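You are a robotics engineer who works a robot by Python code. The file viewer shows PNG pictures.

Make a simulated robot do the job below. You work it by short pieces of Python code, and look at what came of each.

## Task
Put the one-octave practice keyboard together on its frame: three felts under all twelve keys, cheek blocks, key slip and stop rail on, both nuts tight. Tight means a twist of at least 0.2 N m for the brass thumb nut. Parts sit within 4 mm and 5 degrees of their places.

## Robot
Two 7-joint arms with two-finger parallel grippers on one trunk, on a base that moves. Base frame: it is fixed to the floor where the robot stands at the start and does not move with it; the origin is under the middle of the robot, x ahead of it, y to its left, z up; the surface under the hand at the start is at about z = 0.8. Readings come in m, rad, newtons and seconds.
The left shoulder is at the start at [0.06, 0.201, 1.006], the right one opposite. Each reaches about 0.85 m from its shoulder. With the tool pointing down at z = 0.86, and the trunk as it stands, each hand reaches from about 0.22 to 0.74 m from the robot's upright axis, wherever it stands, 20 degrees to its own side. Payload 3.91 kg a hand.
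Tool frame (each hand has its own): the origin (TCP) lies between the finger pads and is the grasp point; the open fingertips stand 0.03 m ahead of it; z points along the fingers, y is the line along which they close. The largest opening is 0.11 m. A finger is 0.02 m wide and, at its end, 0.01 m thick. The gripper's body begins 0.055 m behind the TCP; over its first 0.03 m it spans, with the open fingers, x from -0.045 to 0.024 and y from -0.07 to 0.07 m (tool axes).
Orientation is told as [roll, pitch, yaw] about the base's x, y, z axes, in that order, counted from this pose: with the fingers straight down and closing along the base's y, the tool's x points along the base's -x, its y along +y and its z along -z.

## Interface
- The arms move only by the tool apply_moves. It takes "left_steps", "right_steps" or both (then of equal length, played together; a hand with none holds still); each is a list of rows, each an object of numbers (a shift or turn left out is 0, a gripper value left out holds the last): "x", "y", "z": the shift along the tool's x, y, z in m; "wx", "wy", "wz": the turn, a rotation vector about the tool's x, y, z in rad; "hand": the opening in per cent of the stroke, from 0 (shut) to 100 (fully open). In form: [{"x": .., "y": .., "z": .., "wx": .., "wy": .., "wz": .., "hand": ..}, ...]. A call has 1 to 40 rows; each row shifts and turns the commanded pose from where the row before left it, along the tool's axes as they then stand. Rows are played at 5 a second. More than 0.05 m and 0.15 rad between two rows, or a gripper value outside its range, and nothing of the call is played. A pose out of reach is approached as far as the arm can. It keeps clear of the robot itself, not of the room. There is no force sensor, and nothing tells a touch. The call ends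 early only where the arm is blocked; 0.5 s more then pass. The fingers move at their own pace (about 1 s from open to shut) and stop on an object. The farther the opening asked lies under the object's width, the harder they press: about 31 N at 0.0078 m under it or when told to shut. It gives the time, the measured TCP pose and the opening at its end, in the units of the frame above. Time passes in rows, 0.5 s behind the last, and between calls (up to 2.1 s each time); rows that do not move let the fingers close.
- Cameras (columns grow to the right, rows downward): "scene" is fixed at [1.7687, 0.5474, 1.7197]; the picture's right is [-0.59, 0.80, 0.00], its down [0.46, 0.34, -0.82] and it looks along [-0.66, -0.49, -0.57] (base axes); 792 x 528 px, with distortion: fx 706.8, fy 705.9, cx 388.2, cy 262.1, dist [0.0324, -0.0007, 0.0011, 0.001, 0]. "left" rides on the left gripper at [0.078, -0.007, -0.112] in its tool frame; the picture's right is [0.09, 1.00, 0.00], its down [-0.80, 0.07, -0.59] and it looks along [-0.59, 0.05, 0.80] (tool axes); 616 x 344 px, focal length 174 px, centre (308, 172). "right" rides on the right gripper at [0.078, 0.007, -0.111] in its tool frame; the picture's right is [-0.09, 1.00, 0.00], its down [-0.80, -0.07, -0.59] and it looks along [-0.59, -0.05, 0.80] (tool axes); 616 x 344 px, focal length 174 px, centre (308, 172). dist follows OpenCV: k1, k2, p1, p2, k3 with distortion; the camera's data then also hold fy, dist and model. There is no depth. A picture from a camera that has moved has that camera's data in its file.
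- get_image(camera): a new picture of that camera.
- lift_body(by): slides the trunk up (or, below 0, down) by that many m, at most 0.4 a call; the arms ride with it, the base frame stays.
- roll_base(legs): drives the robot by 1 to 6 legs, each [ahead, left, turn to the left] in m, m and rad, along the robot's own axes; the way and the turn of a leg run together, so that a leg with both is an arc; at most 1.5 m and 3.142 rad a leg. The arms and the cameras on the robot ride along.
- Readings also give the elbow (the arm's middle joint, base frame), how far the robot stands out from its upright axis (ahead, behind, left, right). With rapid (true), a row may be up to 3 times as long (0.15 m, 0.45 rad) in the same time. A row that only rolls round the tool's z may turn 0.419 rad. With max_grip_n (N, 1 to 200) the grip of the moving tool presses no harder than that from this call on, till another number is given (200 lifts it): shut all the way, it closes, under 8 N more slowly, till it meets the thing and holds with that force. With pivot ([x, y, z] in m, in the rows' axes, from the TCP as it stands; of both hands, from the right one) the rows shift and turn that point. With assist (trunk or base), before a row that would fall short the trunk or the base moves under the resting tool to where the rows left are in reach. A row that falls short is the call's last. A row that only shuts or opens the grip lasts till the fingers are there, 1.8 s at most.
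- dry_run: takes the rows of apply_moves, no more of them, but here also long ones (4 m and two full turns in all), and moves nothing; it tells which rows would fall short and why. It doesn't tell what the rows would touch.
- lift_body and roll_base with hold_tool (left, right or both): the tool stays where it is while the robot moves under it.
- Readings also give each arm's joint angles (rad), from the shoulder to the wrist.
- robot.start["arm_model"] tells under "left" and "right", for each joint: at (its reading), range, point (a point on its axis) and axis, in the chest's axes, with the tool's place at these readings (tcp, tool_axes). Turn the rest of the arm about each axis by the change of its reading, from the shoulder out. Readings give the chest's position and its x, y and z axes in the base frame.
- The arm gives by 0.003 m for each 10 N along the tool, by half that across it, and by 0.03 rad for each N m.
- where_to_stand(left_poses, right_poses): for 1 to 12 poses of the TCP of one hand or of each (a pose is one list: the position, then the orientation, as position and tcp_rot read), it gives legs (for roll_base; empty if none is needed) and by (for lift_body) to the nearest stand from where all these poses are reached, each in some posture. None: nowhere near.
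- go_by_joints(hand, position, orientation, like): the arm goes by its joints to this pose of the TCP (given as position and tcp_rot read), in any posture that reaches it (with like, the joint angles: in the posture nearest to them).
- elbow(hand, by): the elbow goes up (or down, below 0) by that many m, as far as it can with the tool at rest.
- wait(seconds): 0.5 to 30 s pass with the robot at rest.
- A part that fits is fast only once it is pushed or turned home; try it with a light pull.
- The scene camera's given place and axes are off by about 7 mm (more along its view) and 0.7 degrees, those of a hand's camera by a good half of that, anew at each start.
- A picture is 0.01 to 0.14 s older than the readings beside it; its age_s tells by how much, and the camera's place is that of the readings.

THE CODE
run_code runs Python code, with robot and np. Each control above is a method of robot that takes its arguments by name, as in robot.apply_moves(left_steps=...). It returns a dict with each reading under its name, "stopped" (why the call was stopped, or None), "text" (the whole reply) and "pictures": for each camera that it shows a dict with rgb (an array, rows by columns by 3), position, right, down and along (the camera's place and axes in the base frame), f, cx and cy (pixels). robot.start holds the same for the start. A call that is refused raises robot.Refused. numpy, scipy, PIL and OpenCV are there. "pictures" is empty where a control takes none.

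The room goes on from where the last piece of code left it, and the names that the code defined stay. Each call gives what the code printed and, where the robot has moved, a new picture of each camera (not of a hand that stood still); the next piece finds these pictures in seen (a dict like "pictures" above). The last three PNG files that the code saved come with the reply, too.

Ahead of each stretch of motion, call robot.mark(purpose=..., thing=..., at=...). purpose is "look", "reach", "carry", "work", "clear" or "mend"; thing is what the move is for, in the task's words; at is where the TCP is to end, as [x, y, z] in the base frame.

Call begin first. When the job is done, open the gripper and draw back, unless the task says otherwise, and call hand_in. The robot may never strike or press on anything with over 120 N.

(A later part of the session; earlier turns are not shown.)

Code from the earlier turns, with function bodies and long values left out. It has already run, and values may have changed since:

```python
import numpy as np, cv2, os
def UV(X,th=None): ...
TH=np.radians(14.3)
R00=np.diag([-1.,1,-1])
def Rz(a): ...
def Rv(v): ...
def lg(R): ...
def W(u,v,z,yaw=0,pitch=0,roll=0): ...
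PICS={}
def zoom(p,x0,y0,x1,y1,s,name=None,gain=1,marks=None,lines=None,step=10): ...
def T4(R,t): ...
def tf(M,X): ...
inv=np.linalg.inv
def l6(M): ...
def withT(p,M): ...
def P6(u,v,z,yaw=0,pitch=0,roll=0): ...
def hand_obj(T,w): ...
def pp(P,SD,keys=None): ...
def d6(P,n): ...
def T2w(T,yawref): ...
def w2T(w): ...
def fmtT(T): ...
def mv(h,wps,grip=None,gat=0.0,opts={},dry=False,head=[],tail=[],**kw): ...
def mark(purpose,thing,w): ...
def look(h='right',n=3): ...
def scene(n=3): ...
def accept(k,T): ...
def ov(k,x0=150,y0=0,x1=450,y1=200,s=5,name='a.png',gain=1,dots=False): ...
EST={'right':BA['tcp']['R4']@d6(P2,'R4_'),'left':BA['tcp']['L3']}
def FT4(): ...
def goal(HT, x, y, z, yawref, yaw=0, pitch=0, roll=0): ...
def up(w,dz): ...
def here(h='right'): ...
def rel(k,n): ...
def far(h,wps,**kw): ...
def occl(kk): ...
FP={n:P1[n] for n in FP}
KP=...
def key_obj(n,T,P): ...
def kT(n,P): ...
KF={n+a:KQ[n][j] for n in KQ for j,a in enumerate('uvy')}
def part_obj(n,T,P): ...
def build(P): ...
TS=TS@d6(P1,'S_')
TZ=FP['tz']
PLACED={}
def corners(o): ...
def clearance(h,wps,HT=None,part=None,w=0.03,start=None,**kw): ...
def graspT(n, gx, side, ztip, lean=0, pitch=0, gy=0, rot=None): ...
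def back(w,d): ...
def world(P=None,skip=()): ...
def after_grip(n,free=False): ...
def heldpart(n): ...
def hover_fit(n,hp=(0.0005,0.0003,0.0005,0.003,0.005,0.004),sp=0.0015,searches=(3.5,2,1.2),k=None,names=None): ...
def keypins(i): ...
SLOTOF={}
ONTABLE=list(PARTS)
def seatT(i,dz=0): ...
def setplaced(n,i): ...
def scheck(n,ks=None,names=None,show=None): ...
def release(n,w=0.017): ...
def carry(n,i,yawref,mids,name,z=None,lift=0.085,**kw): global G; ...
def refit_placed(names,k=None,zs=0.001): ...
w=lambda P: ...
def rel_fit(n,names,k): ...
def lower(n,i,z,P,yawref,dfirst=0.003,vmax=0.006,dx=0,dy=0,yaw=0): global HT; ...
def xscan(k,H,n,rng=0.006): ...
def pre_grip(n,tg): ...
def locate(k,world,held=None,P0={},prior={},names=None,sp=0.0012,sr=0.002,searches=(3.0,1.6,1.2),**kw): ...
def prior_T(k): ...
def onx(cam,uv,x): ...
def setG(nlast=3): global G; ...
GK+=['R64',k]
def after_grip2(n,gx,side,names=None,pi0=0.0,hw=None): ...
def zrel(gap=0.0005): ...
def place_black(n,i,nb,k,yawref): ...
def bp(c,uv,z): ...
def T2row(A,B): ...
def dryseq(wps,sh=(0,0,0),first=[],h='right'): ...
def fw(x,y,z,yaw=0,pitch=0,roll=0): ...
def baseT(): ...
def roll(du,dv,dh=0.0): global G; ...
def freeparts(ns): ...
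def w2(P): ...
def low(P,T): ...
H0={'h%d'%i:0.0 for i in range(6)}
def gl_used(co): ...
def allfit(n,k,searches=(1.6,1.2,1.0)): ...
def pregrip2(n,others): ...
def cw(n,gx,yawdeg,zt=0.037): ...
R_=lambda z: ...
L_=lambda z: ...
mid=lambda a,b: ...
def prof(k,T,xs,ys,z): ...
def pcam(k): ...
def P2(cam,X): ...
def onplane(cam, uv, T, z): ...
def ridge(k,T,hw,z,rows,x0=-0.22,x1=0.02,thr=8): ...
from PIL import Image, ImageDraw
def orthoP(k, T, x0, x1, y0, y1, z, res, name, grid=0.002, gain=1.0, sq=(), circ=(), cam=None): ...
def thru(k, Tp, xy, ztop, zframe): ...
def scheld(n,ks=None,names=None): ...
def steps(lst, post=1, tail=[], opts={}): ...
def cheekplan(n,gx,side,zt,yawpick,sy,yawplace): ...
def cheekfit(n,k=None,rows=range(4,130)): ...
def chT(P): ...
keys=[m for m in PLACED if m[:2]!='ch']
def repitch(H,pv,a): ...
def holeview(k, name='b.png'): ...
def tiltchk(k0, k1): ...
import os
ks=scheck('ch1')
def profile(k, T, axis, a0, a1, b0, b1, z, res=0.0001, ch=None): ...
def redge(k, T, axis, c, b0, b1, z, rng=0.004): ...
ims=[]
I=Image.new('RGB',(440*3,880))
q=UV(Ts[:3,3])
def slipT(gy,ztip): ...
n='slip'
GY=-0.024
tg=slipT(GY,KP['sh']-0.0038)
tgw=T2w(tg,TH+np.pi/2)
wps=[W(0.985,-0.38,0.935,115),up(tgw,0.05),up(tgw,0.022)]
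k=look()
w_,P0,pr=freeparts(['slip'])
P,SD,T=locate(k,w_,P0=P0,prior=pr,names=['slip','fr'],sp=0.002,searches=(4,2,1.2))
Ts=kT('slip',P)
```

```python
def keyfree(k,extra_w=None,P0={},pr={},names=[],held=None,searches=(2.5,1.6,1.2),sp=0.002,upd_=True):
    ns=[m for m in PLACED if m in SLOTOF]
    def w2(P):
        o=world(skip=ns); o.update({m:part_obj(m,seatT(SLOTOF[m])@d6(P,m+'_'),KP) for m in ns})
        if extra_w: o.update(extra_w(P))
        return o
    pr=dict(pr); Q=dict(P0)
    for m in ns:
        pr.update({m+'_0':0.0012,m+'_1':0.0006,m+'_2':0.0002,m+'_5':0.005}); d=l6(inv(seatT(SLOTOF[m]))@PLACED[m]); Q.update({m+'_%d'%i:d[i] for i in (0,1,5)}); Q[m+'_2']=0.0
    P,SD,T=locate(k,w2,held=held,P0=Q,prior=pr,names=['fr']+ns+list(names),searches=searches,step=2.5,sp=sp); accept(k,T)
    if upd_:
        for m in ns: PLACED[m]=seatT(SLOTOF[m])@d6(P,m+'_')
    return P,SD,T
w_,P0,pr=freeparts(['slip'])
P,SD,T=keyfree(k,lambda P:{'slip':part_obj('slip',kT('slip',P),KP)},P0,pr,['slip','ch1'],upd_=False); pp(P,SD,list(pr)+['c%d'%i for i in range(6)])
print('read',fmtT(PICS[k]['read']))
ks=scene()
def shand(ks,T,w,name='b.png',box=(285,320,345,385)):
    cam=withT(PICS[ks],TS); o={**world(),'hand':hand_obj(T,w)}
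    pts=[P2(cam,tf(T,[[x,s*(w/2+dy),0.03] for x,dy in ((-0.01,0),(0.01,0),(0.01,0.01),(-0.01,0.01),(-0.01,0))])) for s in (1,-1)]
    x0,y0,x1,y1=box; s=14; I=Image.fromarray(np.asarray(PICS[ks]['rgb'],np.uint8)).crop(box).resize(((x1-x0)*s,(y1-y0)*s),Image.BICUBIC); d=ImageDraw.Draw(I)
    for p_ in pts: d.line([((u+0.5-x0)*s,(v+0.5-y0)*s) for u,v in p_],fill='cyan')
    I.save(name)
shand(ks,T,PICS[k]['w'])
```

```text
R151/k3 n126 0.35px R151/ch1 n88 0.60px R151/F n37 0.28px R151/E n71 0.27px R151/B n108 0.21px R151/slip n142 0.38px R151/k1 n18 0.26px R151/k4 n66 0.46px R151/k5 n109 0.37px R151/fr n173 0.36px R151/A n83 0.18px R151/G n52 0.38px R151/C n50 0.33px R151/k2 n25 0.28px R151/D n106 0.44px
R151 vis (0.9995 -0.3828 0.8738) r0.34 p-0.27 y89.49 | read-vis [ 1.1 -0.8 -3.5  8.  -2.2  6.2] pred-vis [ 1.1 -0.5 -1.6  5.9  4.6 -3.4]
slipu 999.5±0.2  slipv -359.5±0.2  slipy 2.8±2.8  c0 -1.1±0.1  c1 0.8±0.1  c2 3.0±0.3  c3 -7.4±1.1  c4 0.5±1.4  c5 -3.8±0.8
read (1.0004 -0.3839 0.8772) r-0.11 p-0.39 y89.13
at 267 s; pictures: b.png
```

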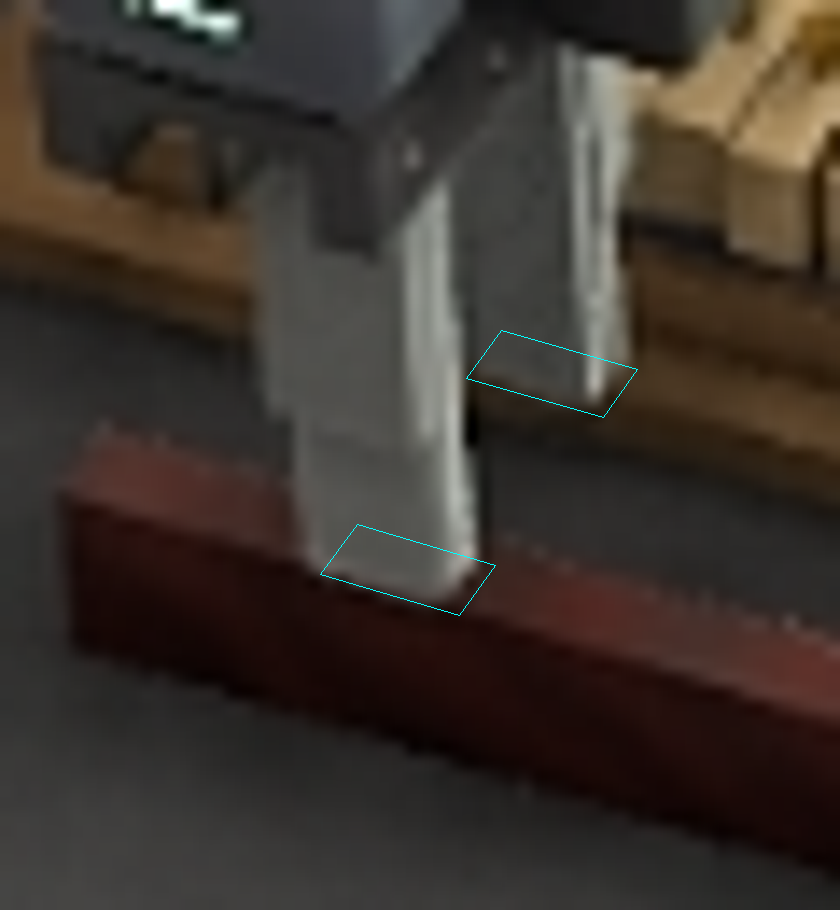

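```python
KF.update(slipu=0.9997,slipv=-0.3595,slipy=0.0)
T=PICS[k]['T'].copy(); T[:3,:3]=Rv(0.5*lg(PICS[k]['read'][:3,:3]@T[:3,:3].T))@T[:3,:3]; T[2,3]=0.8753; PICS[k]['T']=T; EST['right']=T.copy()
tg=slipT(GY,KP['sh']-0.004); tgw=T2w(tg,TH+np.pi/2)
mv('right',[tgw],vmax=0.01,post=1,tail=[dict(hand=0.0)])
k=look(); w_,P0,pr=freeparts(['slip'])
P,SD,T=locate(k,w_,P0=P0,prior=pr,names=['slip','fr'],sp=0.0012,searches=(3,2,1.2)); pp(P,SD,list(pr)); accept(k,T); GK.append(k)
HT=inv(T)@kT('slip',P); print(np.round(HT,4)); print('tips',np.round(tf(inv(HT),[0,0,0.03])*1000,1))
orthoP(k,T@HT,-0.015,0.015,-0.09,0.0,KP['sh'],0.00007,'a.png',gain=1.8,grid=0.005,sq=[(0,0,2*KP['sw'],2*KP['sl'])])
ks=scene(); shand(ks,T,PICS[k]['w'],box=(285,330,345,392))
```

```text
right t=269.1 uvz=(1.0009 -0.3848 0.8535) roll 0.00 pitch 0.17 yaw 90.44 grip 0.0129 elbow [ 0.74  -0.387  1.24 ] q [ 0.99  0.92 -0.09  0.96 -0.13  0.96 -1.58]
R153/fr n195 0.33px R153/slip n69 0.31px
slipu 1000.7±0.3  slipv -359.3±0.2  slipy -2.1±3.5
R153 vis (1.0005 -0.3840 0.8539) r-0.02 p0.14 y90.26 | read-vis [ 0.8 -0.1 -0.5 -0.1  0.6 -2. ] pred-vis [-0.5  0.8  0.7 -0.4 -2.5  4.6]
[[ 6.60e-03 -1.00e+00  2.50e-03 -2.49e-02]
 [-1.00e+00 -6.60e-03 -4.00e-04 -3.00e-04]
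 [ 4.00e-04 -2.50e-03 -1.00e+00  5.35e-02]
 [ 0.00e+00  0.00e+00  0.00e+00  1.00e+00]]
tips [ -0.1 -24.8  23.6]
at 269 s; pictures: scene, right, a.png, b.png
```

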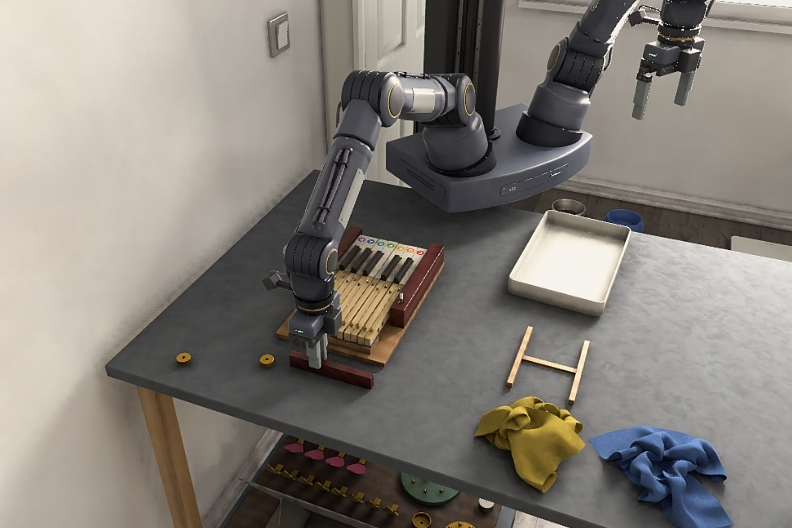

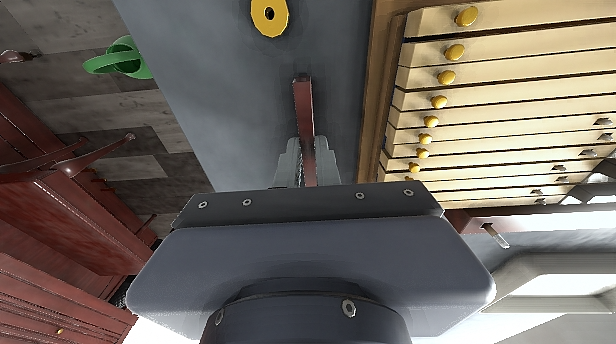

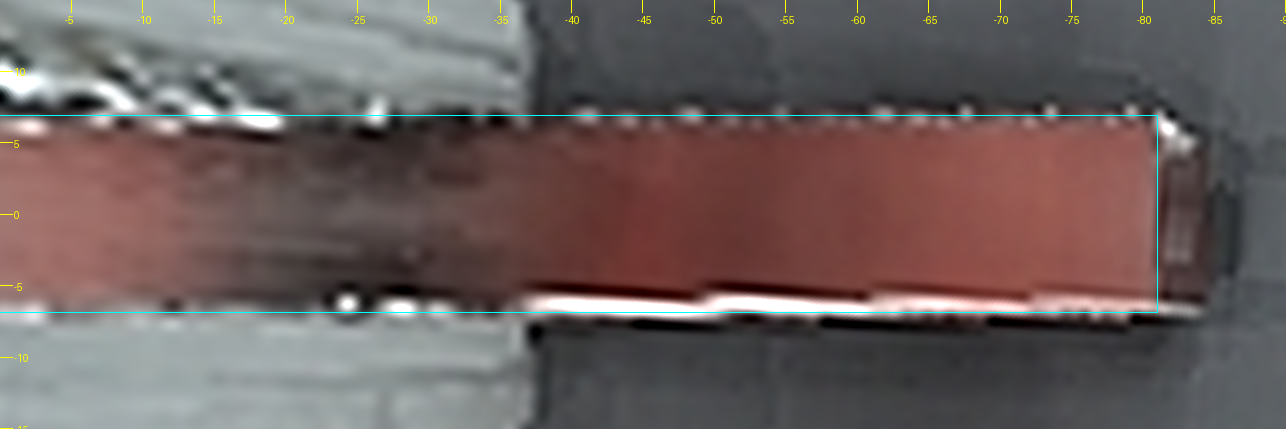

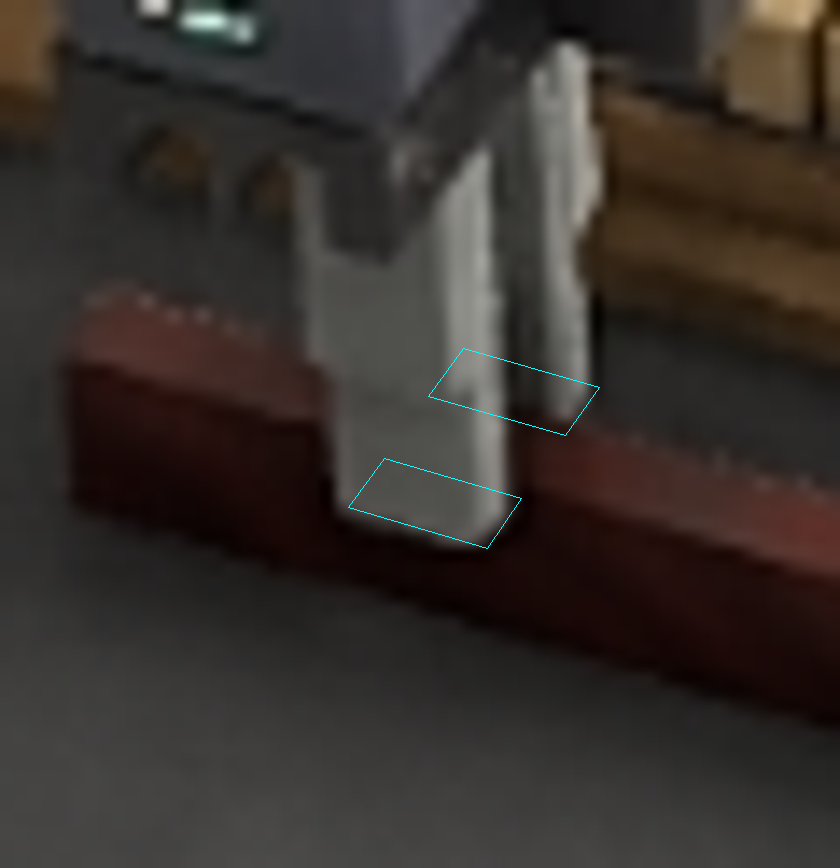

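```python
HT=HT@T4(np.eye(3),[0.00015,-0.0002,0]); ONTABLE.remove(n); SX,SY=-0.1684,0.0006
setG(2); gl=goal(HT,-0.153,SY,0.060,90); print(fmtT(w2T(gl)))
fin=goal(HT,SX,SY,0.016,90)
wps=[up(here(),0.02),up(here(),0.10),goal(HT,-0.10,SY,0.098,90),gl]
m=clearance('right',wps+[up(fin,0.04),fin],HT,n,0.013); far('right',wps+[up(fin,0.04),fin],dry=True); assert m['chest']>0.02 and m['stud']>0.008
mark('carry','key slip',fin); far('right',wps,post=2,vmax=0.04)
k=look()
hp={'h0':0.0003,'h1':0.0005,'h2':0.0005,'h3':0.008,'h4':0.003,'h5':0.004}
P,SD,T=keyfree(k,P0=H0,pr=hp,names=[n],held=heldpart(n),searches=(4,2,1.2)); pp(P,SD,list(hp)); A=rel(k,n); GK.append(k)
ov(k,150,0,470,200,4)
orthoP(k,FT4(),-0.182,-0.15,-0.09,-0.04,FP['sdz'],0.00005,'b.png',gain=1.6,sq=[(SX,SY-0.0598,0.005,0.005)])
```

```text
(0.6156 -0.4178 0.9139) r-0.02 p0.14 y90.67
clear {'wall': 0.268, 'chest': 0.083, 'stud': 0.017}
14 every row is in reach
right t=273.2 uvz=(0.6165 -0.4168 0.9122) roll 0.00 pitch 0.17 yaw 90.44 grip 0.0129 elbow [ 0.56  -0.416  1.427] q [ 1.05  0.12 -0.26  2.52 -0.35  0.18 -1.57]
R155/k3 n126 0.37px R155/F n17 0.33px R155/E n35 0.15px R155/B n178 0.44px R155/slip n62 0.47px R155/k1 n190 0.34px R155/k4 n19 0.41px R155/k5 n105 0.25px R155/fr n75 0.28px R155/A n103 0.42px R155/G n79 0.36px R155/C n28 0.43px R155/k2 n99 0.25px R155/D n30 0.31px
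R155 vis (0.6164 -0.4170 0.9142) r0.02 p0.30 y90.46 | read-vis [ 0.1 -0.3  1.6  0.1 -2.5  0.7] pred-vis [ 0.8  0.8  0.3  0.8 -2.8 -3.7]
h0 -0.2±0.2  h1 0.1±0.2  h2 -0.1±0.5  h3 0.8±5.4  h4 -0.3±2.9  h5 -0.6±2.8
slip in frame: xyz mm [-152.35    1.31   60.15] rpy mrad [-2.1  0.5 -4.3]
at 273 s; pictures: scene, right, a.png, b.png
```

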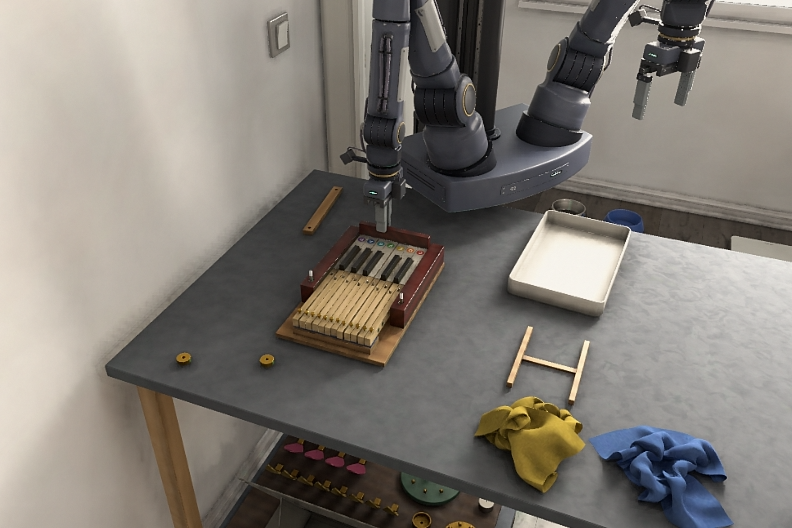

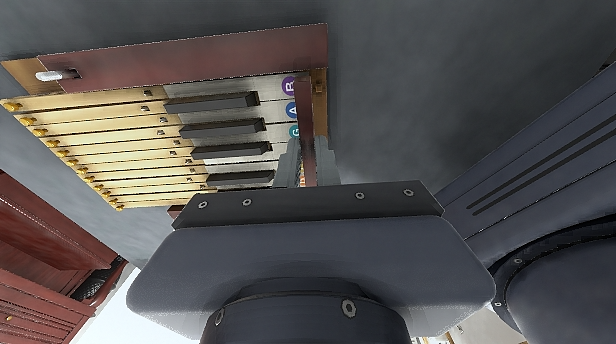

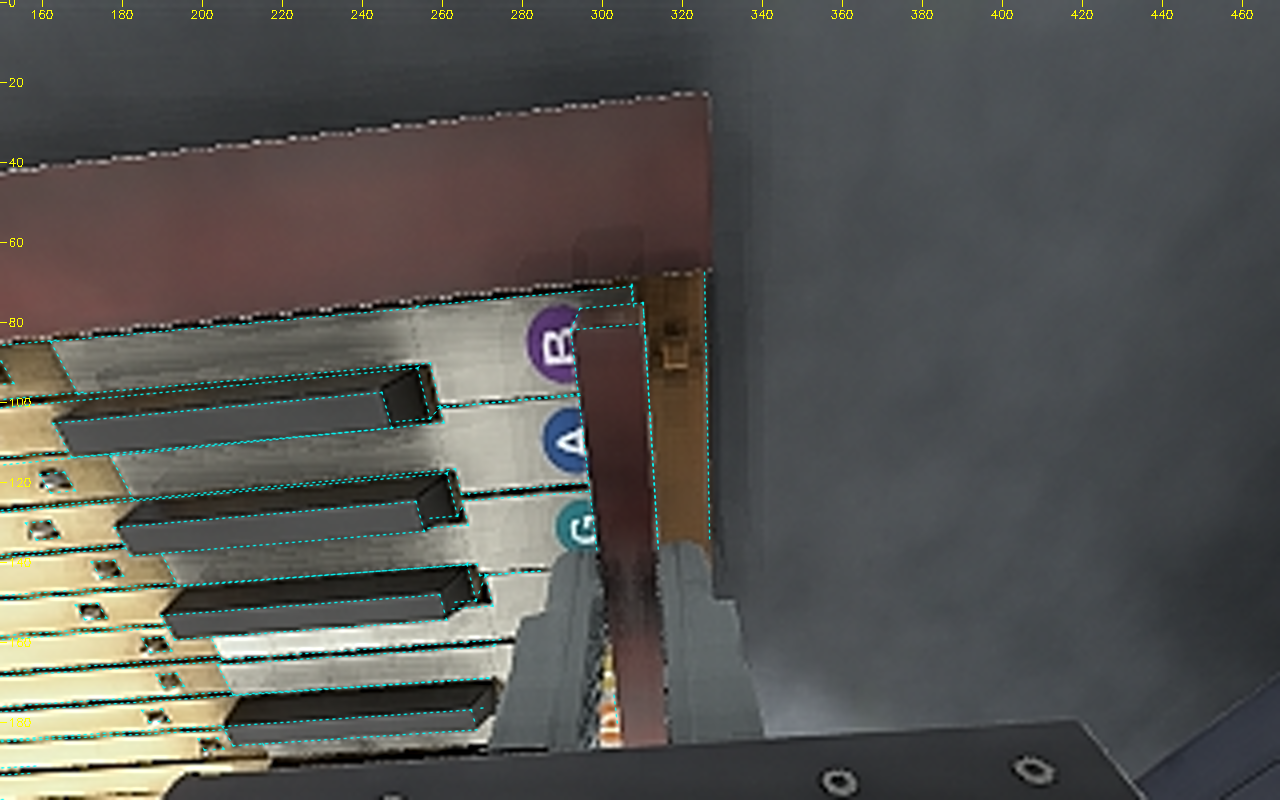

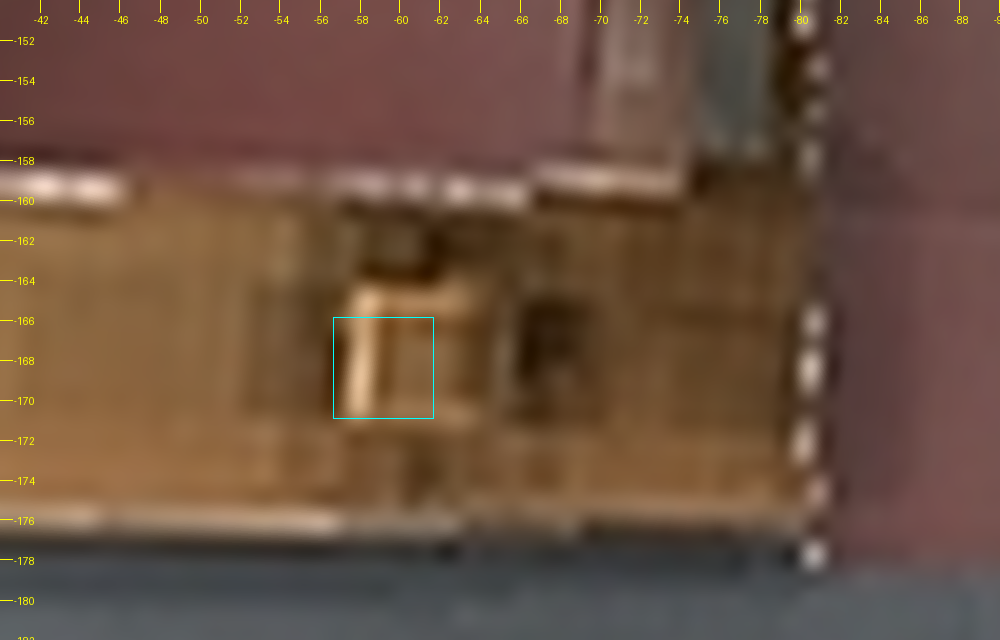

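```python
HT=HT@d6(P,'h'); SX,SY=-0.1678,0.0001
g1=goal(HT,SX-0.0007,SY,0.057,90); g2=goal(HT,SX-0.0002,SY,0.0275,90)
mv('right',[g1,g2],vmax=0.008,wmax=0.01,post=1,bmax=0.003)
k=look()
P,SD,T=keyfree(k,P0=H0,pr=hp,names=[n,'ch2'],held=heldpart(n),searches=(3,2,1.2)); pp(P,SD,list(hp)); A=rel(k,n)
ov(k,200,0,420,160,6)
orthoP(k,FT4(),-0.182,-0.15,-0.095,0.0,A[2,3]+KP['sh'],0.00007,'b.png',gain=1.6,grid=0.005,sq=[(SX,SY,2*KP['sw'],2*KP['sl'])])
```

```text
right t=275.1 uvz=(0.6006 -0.4189 0.8802) roll 0.06 pitch 0.23 yaw 91.01 grip 0.0129 elbow [ 0.61  -0.416  1.397] q [ 1.07  0.29 -0.31  2.55 -0.37 -0.03 -1.58]
R156/k3 n109 0.37px R156/ch2 n203 0.64px R156/F n24 0.23px R156/E n13 0.29px R156/B n122 0.38px R156/slip n7 0.49px R156/k1 n142 0.36px R156/k4 n24 0.43px R156/k5 n25 0.30px R156/fr n24 0.40px R156/A n33 0.38px R156/G n89 0.32px R156/C n37 0.55px R156/k2 n111 0.36px R156/D n26 0.41px
R156 vis (0.6006 -0.4187 0.8808) r0.06 p0.20 y90.79 | read-vis [ 0.9 -0.   0.4  0.3  1.2 -2.5] pred-vis [-0.3 -0.2 -0.7  1.2 -0.3  1.4]
h0 -0.0±0.2  h1 -0.0±0.5  h2 0.1±0.5  h3 -0.1±8.0  h4 -0.1±2.9  h5 -1.3±3.6
slip in frame: xyz mm [-168.35   -0.23   26.9 ] rpy mrad [-0.4  1.1  0.1]
at 275 s; pictures: scene, right, a.png, b.png
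```

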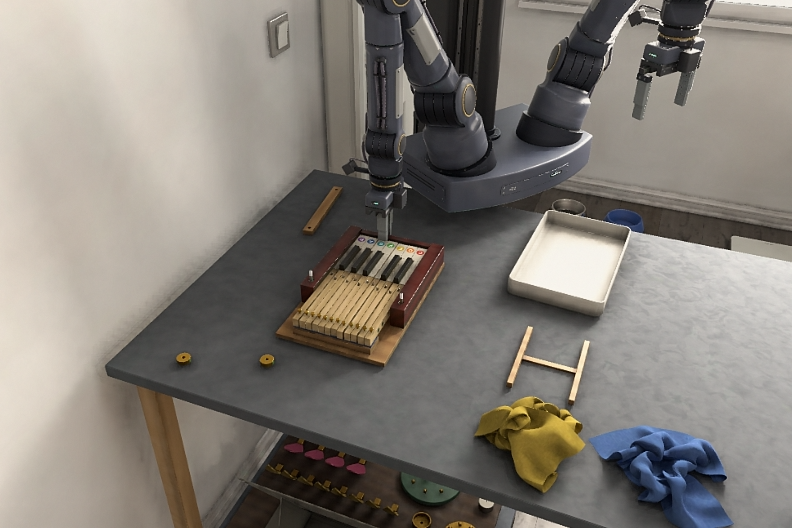

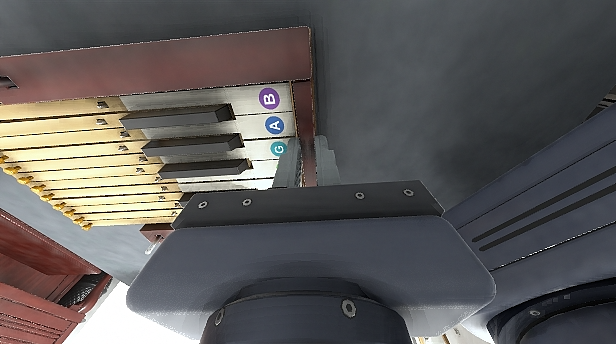

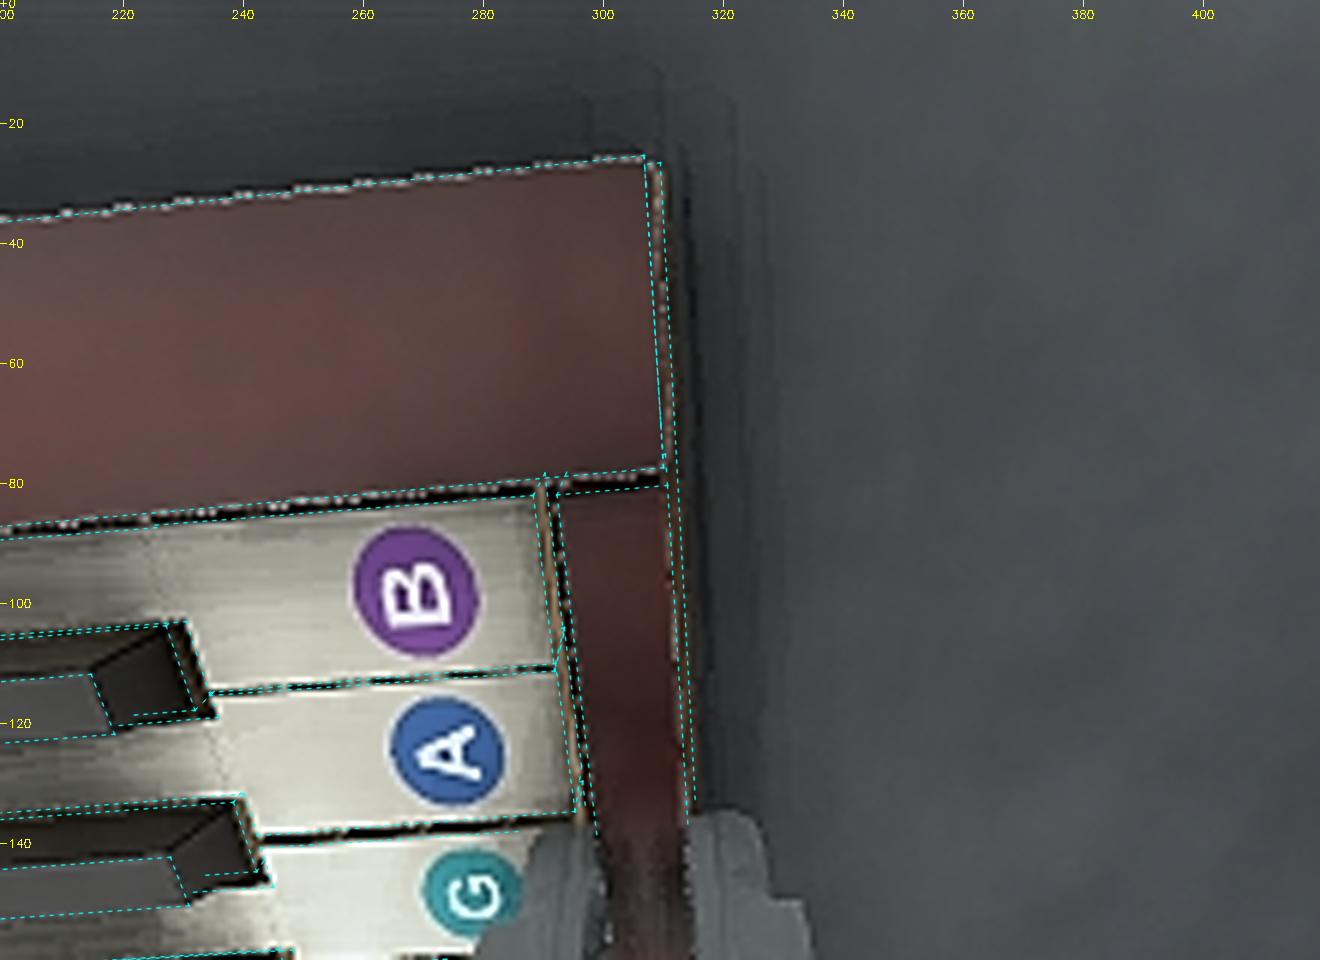

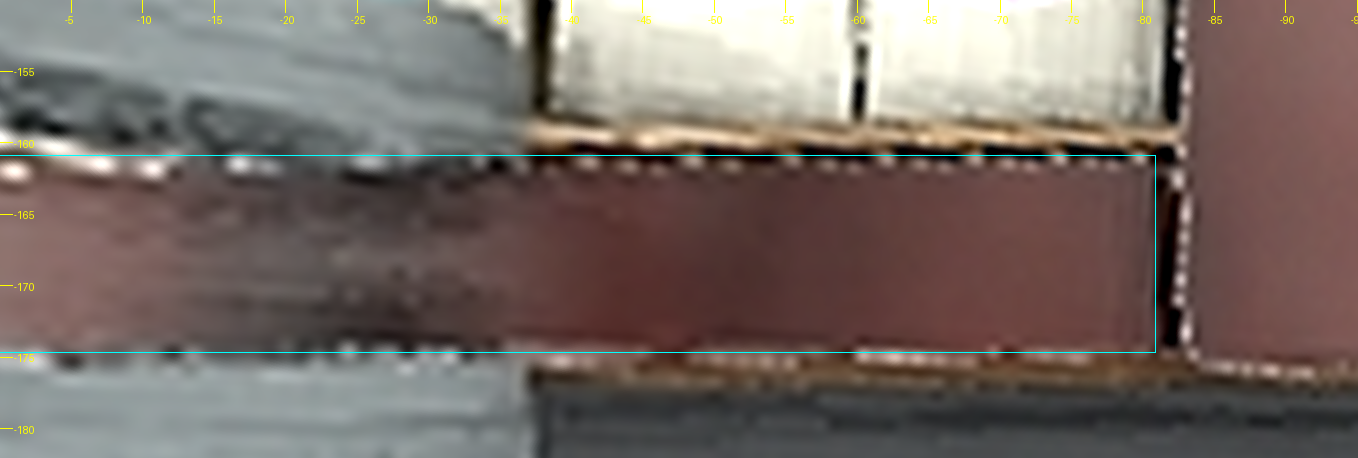

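```python
k0=k
steps([(0.0003,0.0003,-0.002),(0,0,-0.0025),(0,0,-0.0025),(0,0,-0.002),(0,0,-0.0012)],post=1)
k=look()
P,SD,T=locate(k,lambda P:world(skip=[n]),held=heldpart(n),P0=H0,prior=hp,names=['fr',n,'ch2']+[m for m in keys if m!='G'],sp=0.002,searches=(3,2,1.2)); accept(k,T); A=rel(k,n)
ov(k,200,0,420,160,6)
ims=[]
for kk in (k0,k):
    orthoP(kk,PICS[kk]['T']@HT,-0.013,0.013,-0.095,0.02,KP['sh'],0.00008,'t.png',gain=1.8,grid=0.005,sq=[(0,0,2*KP['sw'],2*KP['sl'])]); ims.append(Image.open('t.png').copy())
I=Image.new('RGB',(ims[0].width,2*ims[0].height)); I.paste(ims[0],(0,0)); I.paste(ims[1],(0,ims[0].height)); os.remove('t.png'); I.save('b.png')
```

```text
right t=276.5 uvz=(0.6010 -0.4187 0.8712) roll 0.29 pitch 0.23 yaw 90.72 grip 0.0129 elbow [ 0.623 -0.417  1.386] q [ 1.06  0.34 -0.32  2.54 -0.37 -0.08 -1.58]
R157/ch2 n185 0.59px R157/k3 n121 0.38px R157/slip n43 0.56px R157/E n9 0.31px R157/F n47 0.44px R157/B n109 0.31px R157/k1 n120 0.38px R157/k4 n6 0.57px R157/k5 n25 0.35px R157/fr n37 0.55px R157/A n39 0.27px R157/C n19 0.59px R157/k2 n131 0.48px R157/D n27 0.38px
R157 vis (0.6009 -0.4183 0.8707) r0.02 p0.25 y90.57 | read-vis [ 0.8 -0.2 -1.  -4.5 -0.1 -2.6] pred-vis [ 0.   0.   0.1 -0.7 -0.8 -3.9]
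slip in frame: xyz mm [-1.672e+02  8.000e-02  1.687e+01] rpy mrad [-1.6  2.2 -3.9]
at 277 s; pictures: scene, right, a.png, b.png
```

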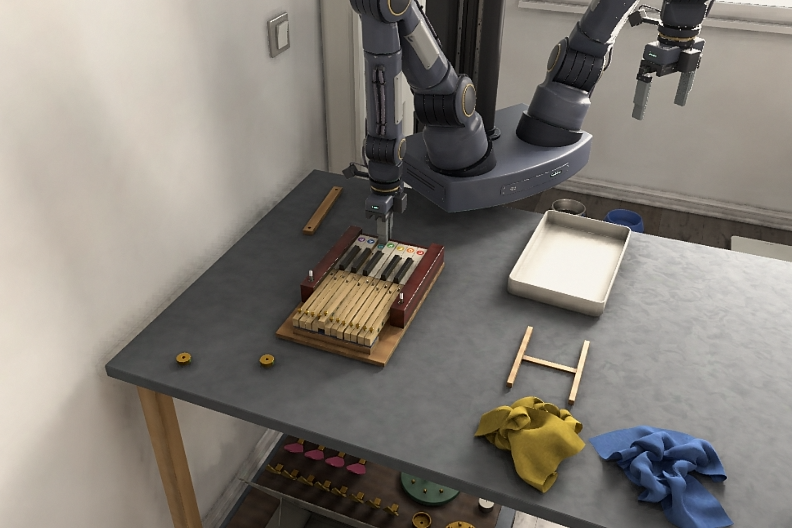

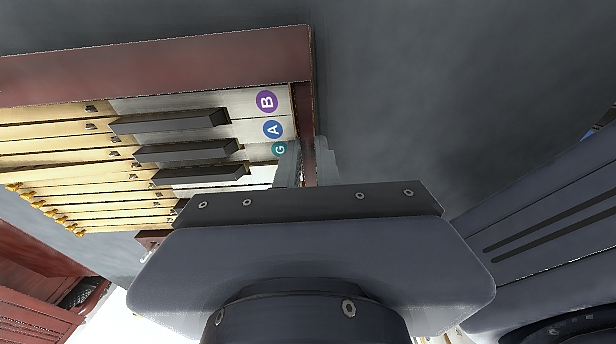

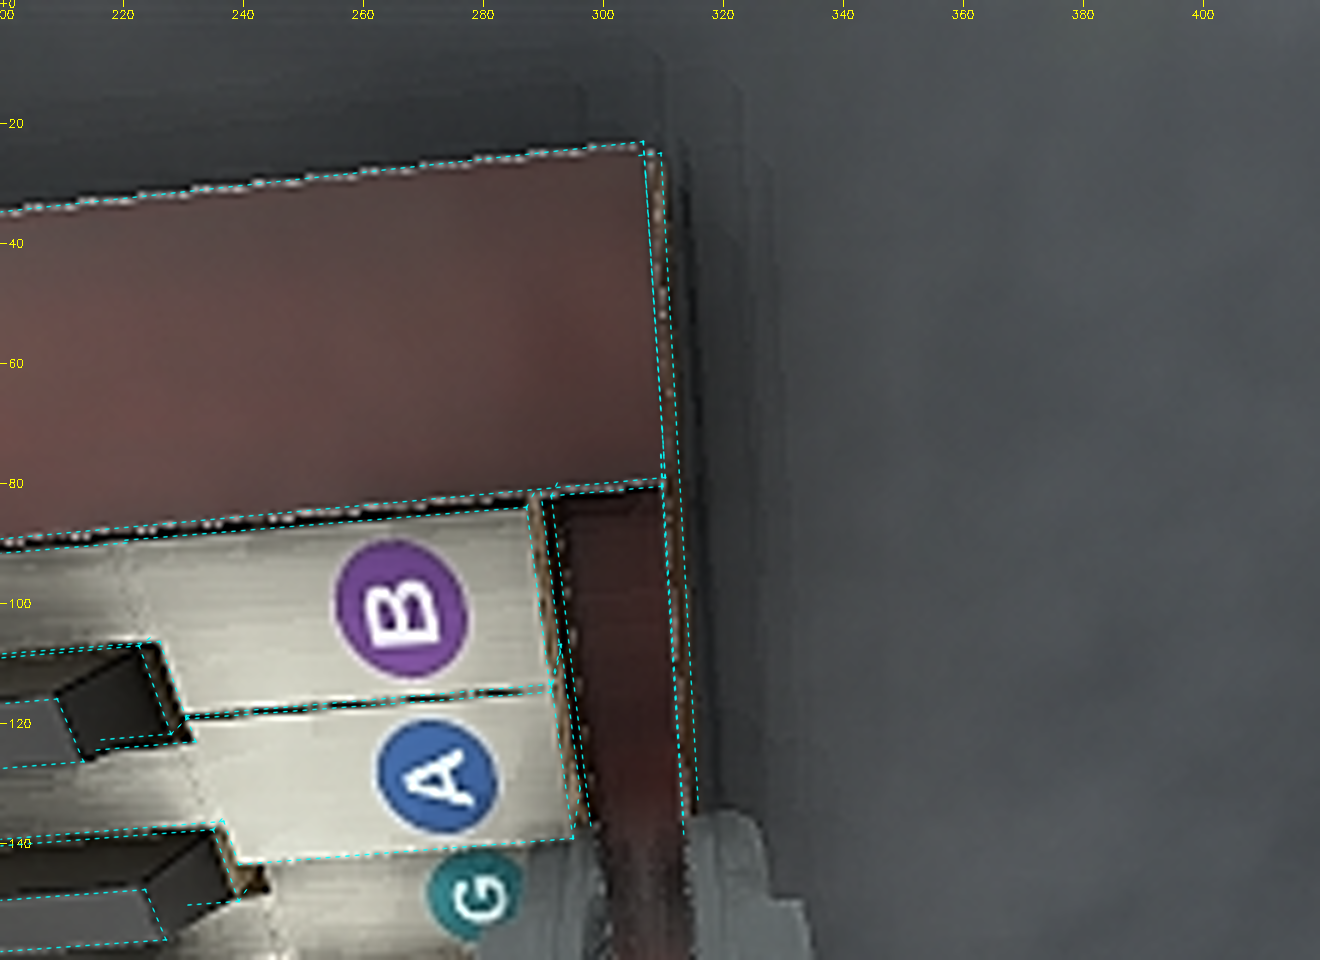

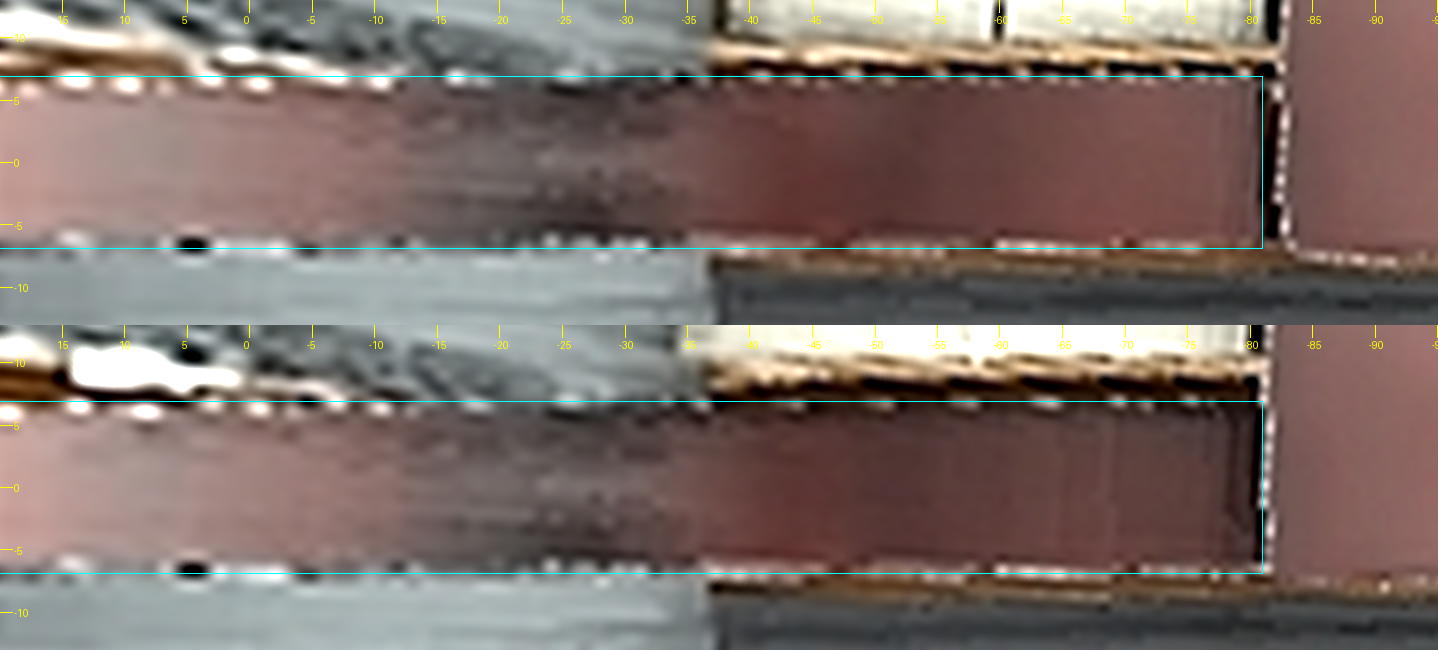

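```python
steps([(0,0,-0.0013)],post=0)
release('key slip',0.0178)
k=look(); PLACED[n]=FT4()@T4(np.eye(3),[SX,SY,FP['bt']])
P,SD,T=locate(k,lambda P:world(),names=['fr','ch2']+[m for m in keys if m!='G'],sp=0.002,searches=(3,2,1.2),verbose=False); accept(k,T); GK.append(k)
PICS[k]['names']=PICS[k]['names']+[n]; ov(k,240,40,380,195,7,gain=1.6)
```

```text
right t=277.0 uvz=(0.6007 -0.4179 0.8703) roll 0.23 pitch 0.23 yaw 90.72 grip 0.0129 elbow [ 0.624 -0.42   1.387] q [ 1.06  0.35 -0.32  2.54 -0.37 -0.08 -1.58]
right t=277.8 uvz=(0.6010 -0.4181 0.8699) roll -0.29 pitch -0.06 yaw 90.61 grip 0.0179 elbow [ 0.626 -0.417  1.385] q [ 1.08  0.35 -0.31  2.54 -0.38 -0.09 -1.58]
R158 vis (0.6012 -0.4187 0.8694) r-0.34 p0.12 y90.62 | read-vis [ 0.4  0.3 -0.2 -0.5 -2.1 -0.5] pred-vis [-0.3  0.3  0.  -6.2  2.3  0.9]
at 278 s; pictures: scene, right, a.png
```

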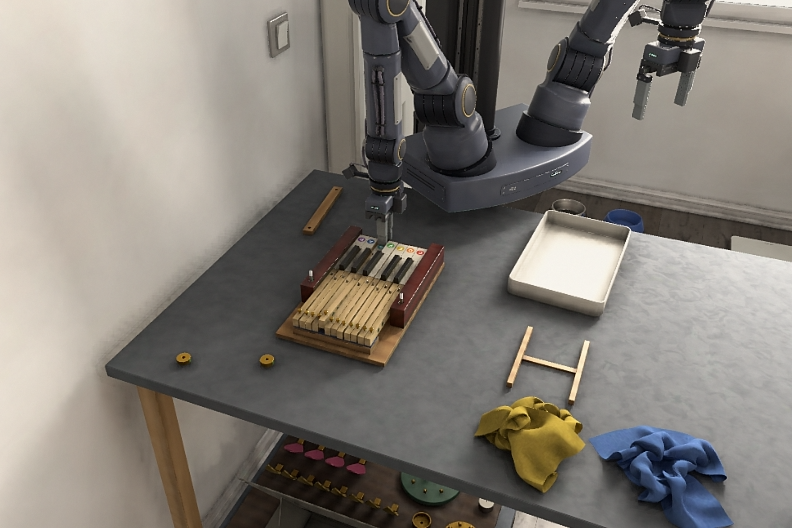

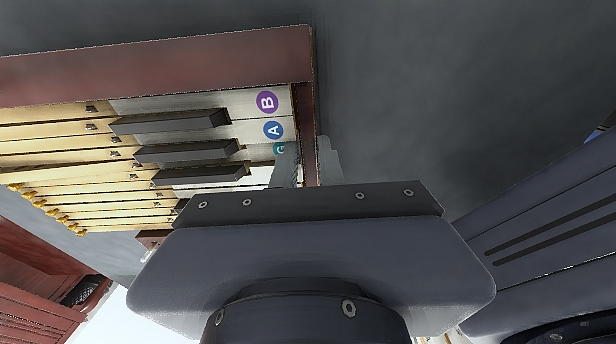

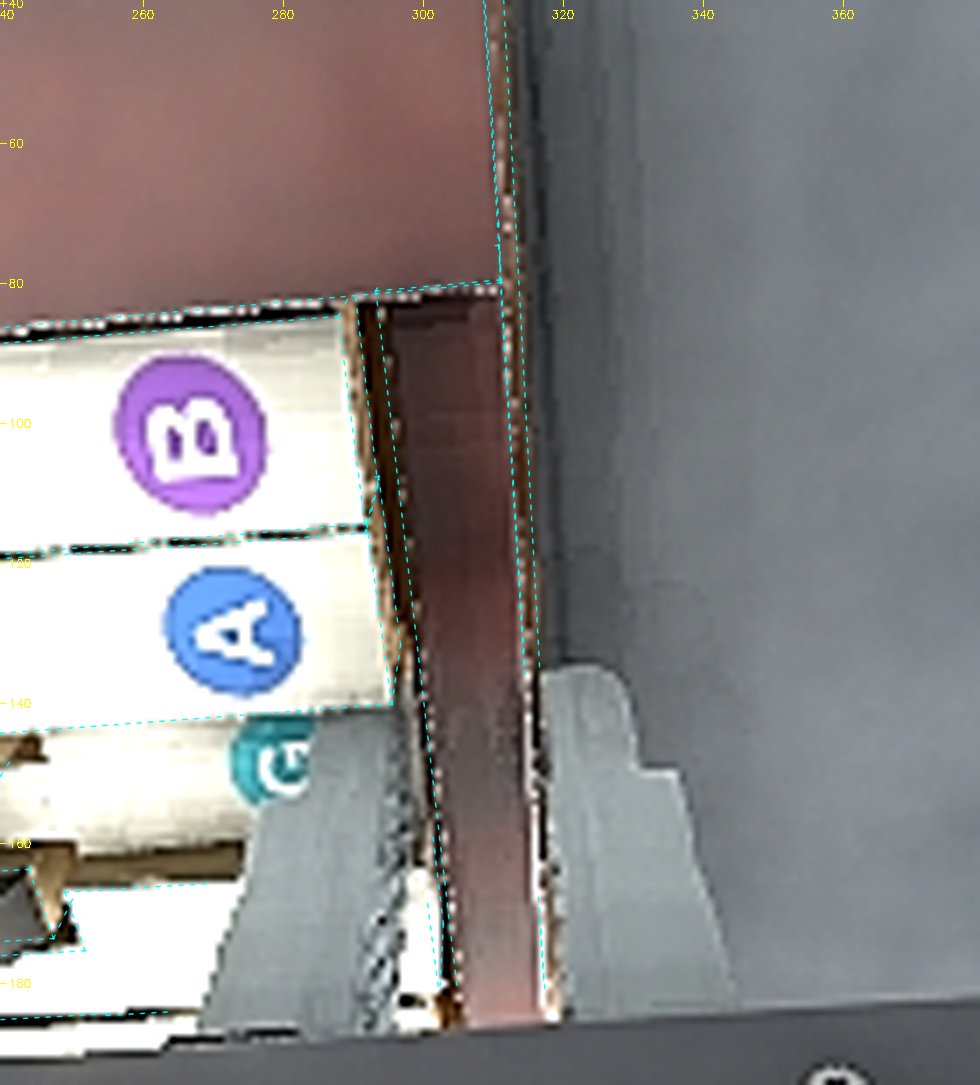

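```python
t=up(here(),0.055); mark('clear','key slip',t); mv('right',[up(here(),0.012),t],vmax=0.02,post=0)
k=look(); S0=FT4()@T4(np.eye(3),[SX,SY,FP['bt']])
pr={'s0':0.001,'s1':0.001,'s2':0.004,'s3':0.03,'s4':0.01,'s5':0.005}
P,SD,T=keyfree(k,lambda P:{'slip':part_obj('slip',S0@d6(P,'s'),KP)},{a:0.0 for a in pr},pr,['slip','ch2'],searches=(3,2,1.2)); pp(P,SD,list(pr)); GK.append(k)
ov(k,240,40,380,195,7,gain=1.6)
ks=scheck('G'); zoom(PICS[ks],330,215,460,290,10,'b.png',gain=1.4)
```

```text
right t=279.2 uvz=(0.6020 -0.4204 0.9251) roll -0.23 pitch -0.06 yaw 90.61 grip 0.0179 elbow [ 0.536 -0.416  1.435] q [ 1.16  0.04 -0.19  2.56 -0.33  0.2  -1.64]
R159/k3 n98 0.34px R159/ch2 n124 0.57px R159/F n28 0.37px R159/E n45 0.37px R159/B n145 0.39px R159/slip n56 0.38px R159/k1 n139 0.33px R159/k4 n4 0.55px R159/k5 n114 0.30px R159/fr n117 0.34px R159/A n63 0.31px R159/G n81 0.34px R159/C n17 0.47px R159/k2 n92 0.24px R159/D n41 0.34px
R159 vis (0.6012 -0.4205 0.9239) r-0.29 p0.03 y90.55 | read-vis [-0.1 -0.7 -1.1 -0.7 -0.9 -2.1] pred-vis [-1.8 -0.  -0.5  0.8  1.6 -1.2]
s0 0.6±0.3  s1 0.3±0.8  s2 -0.6±3.3  s3 -8.0±20.9  s4 -1.9±8.0  s5 -4.5±3.0
S160/fr n123 0.37px S160/G n69 0.47px
x 0.1±1.0  y -0.1±0.5  z 0.3±0.9  ro 2.8±17.1  pi 2.4±2.7  ya 1.8±2.1
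at 279 s; pictures: scene, right, a.png, b.png
```

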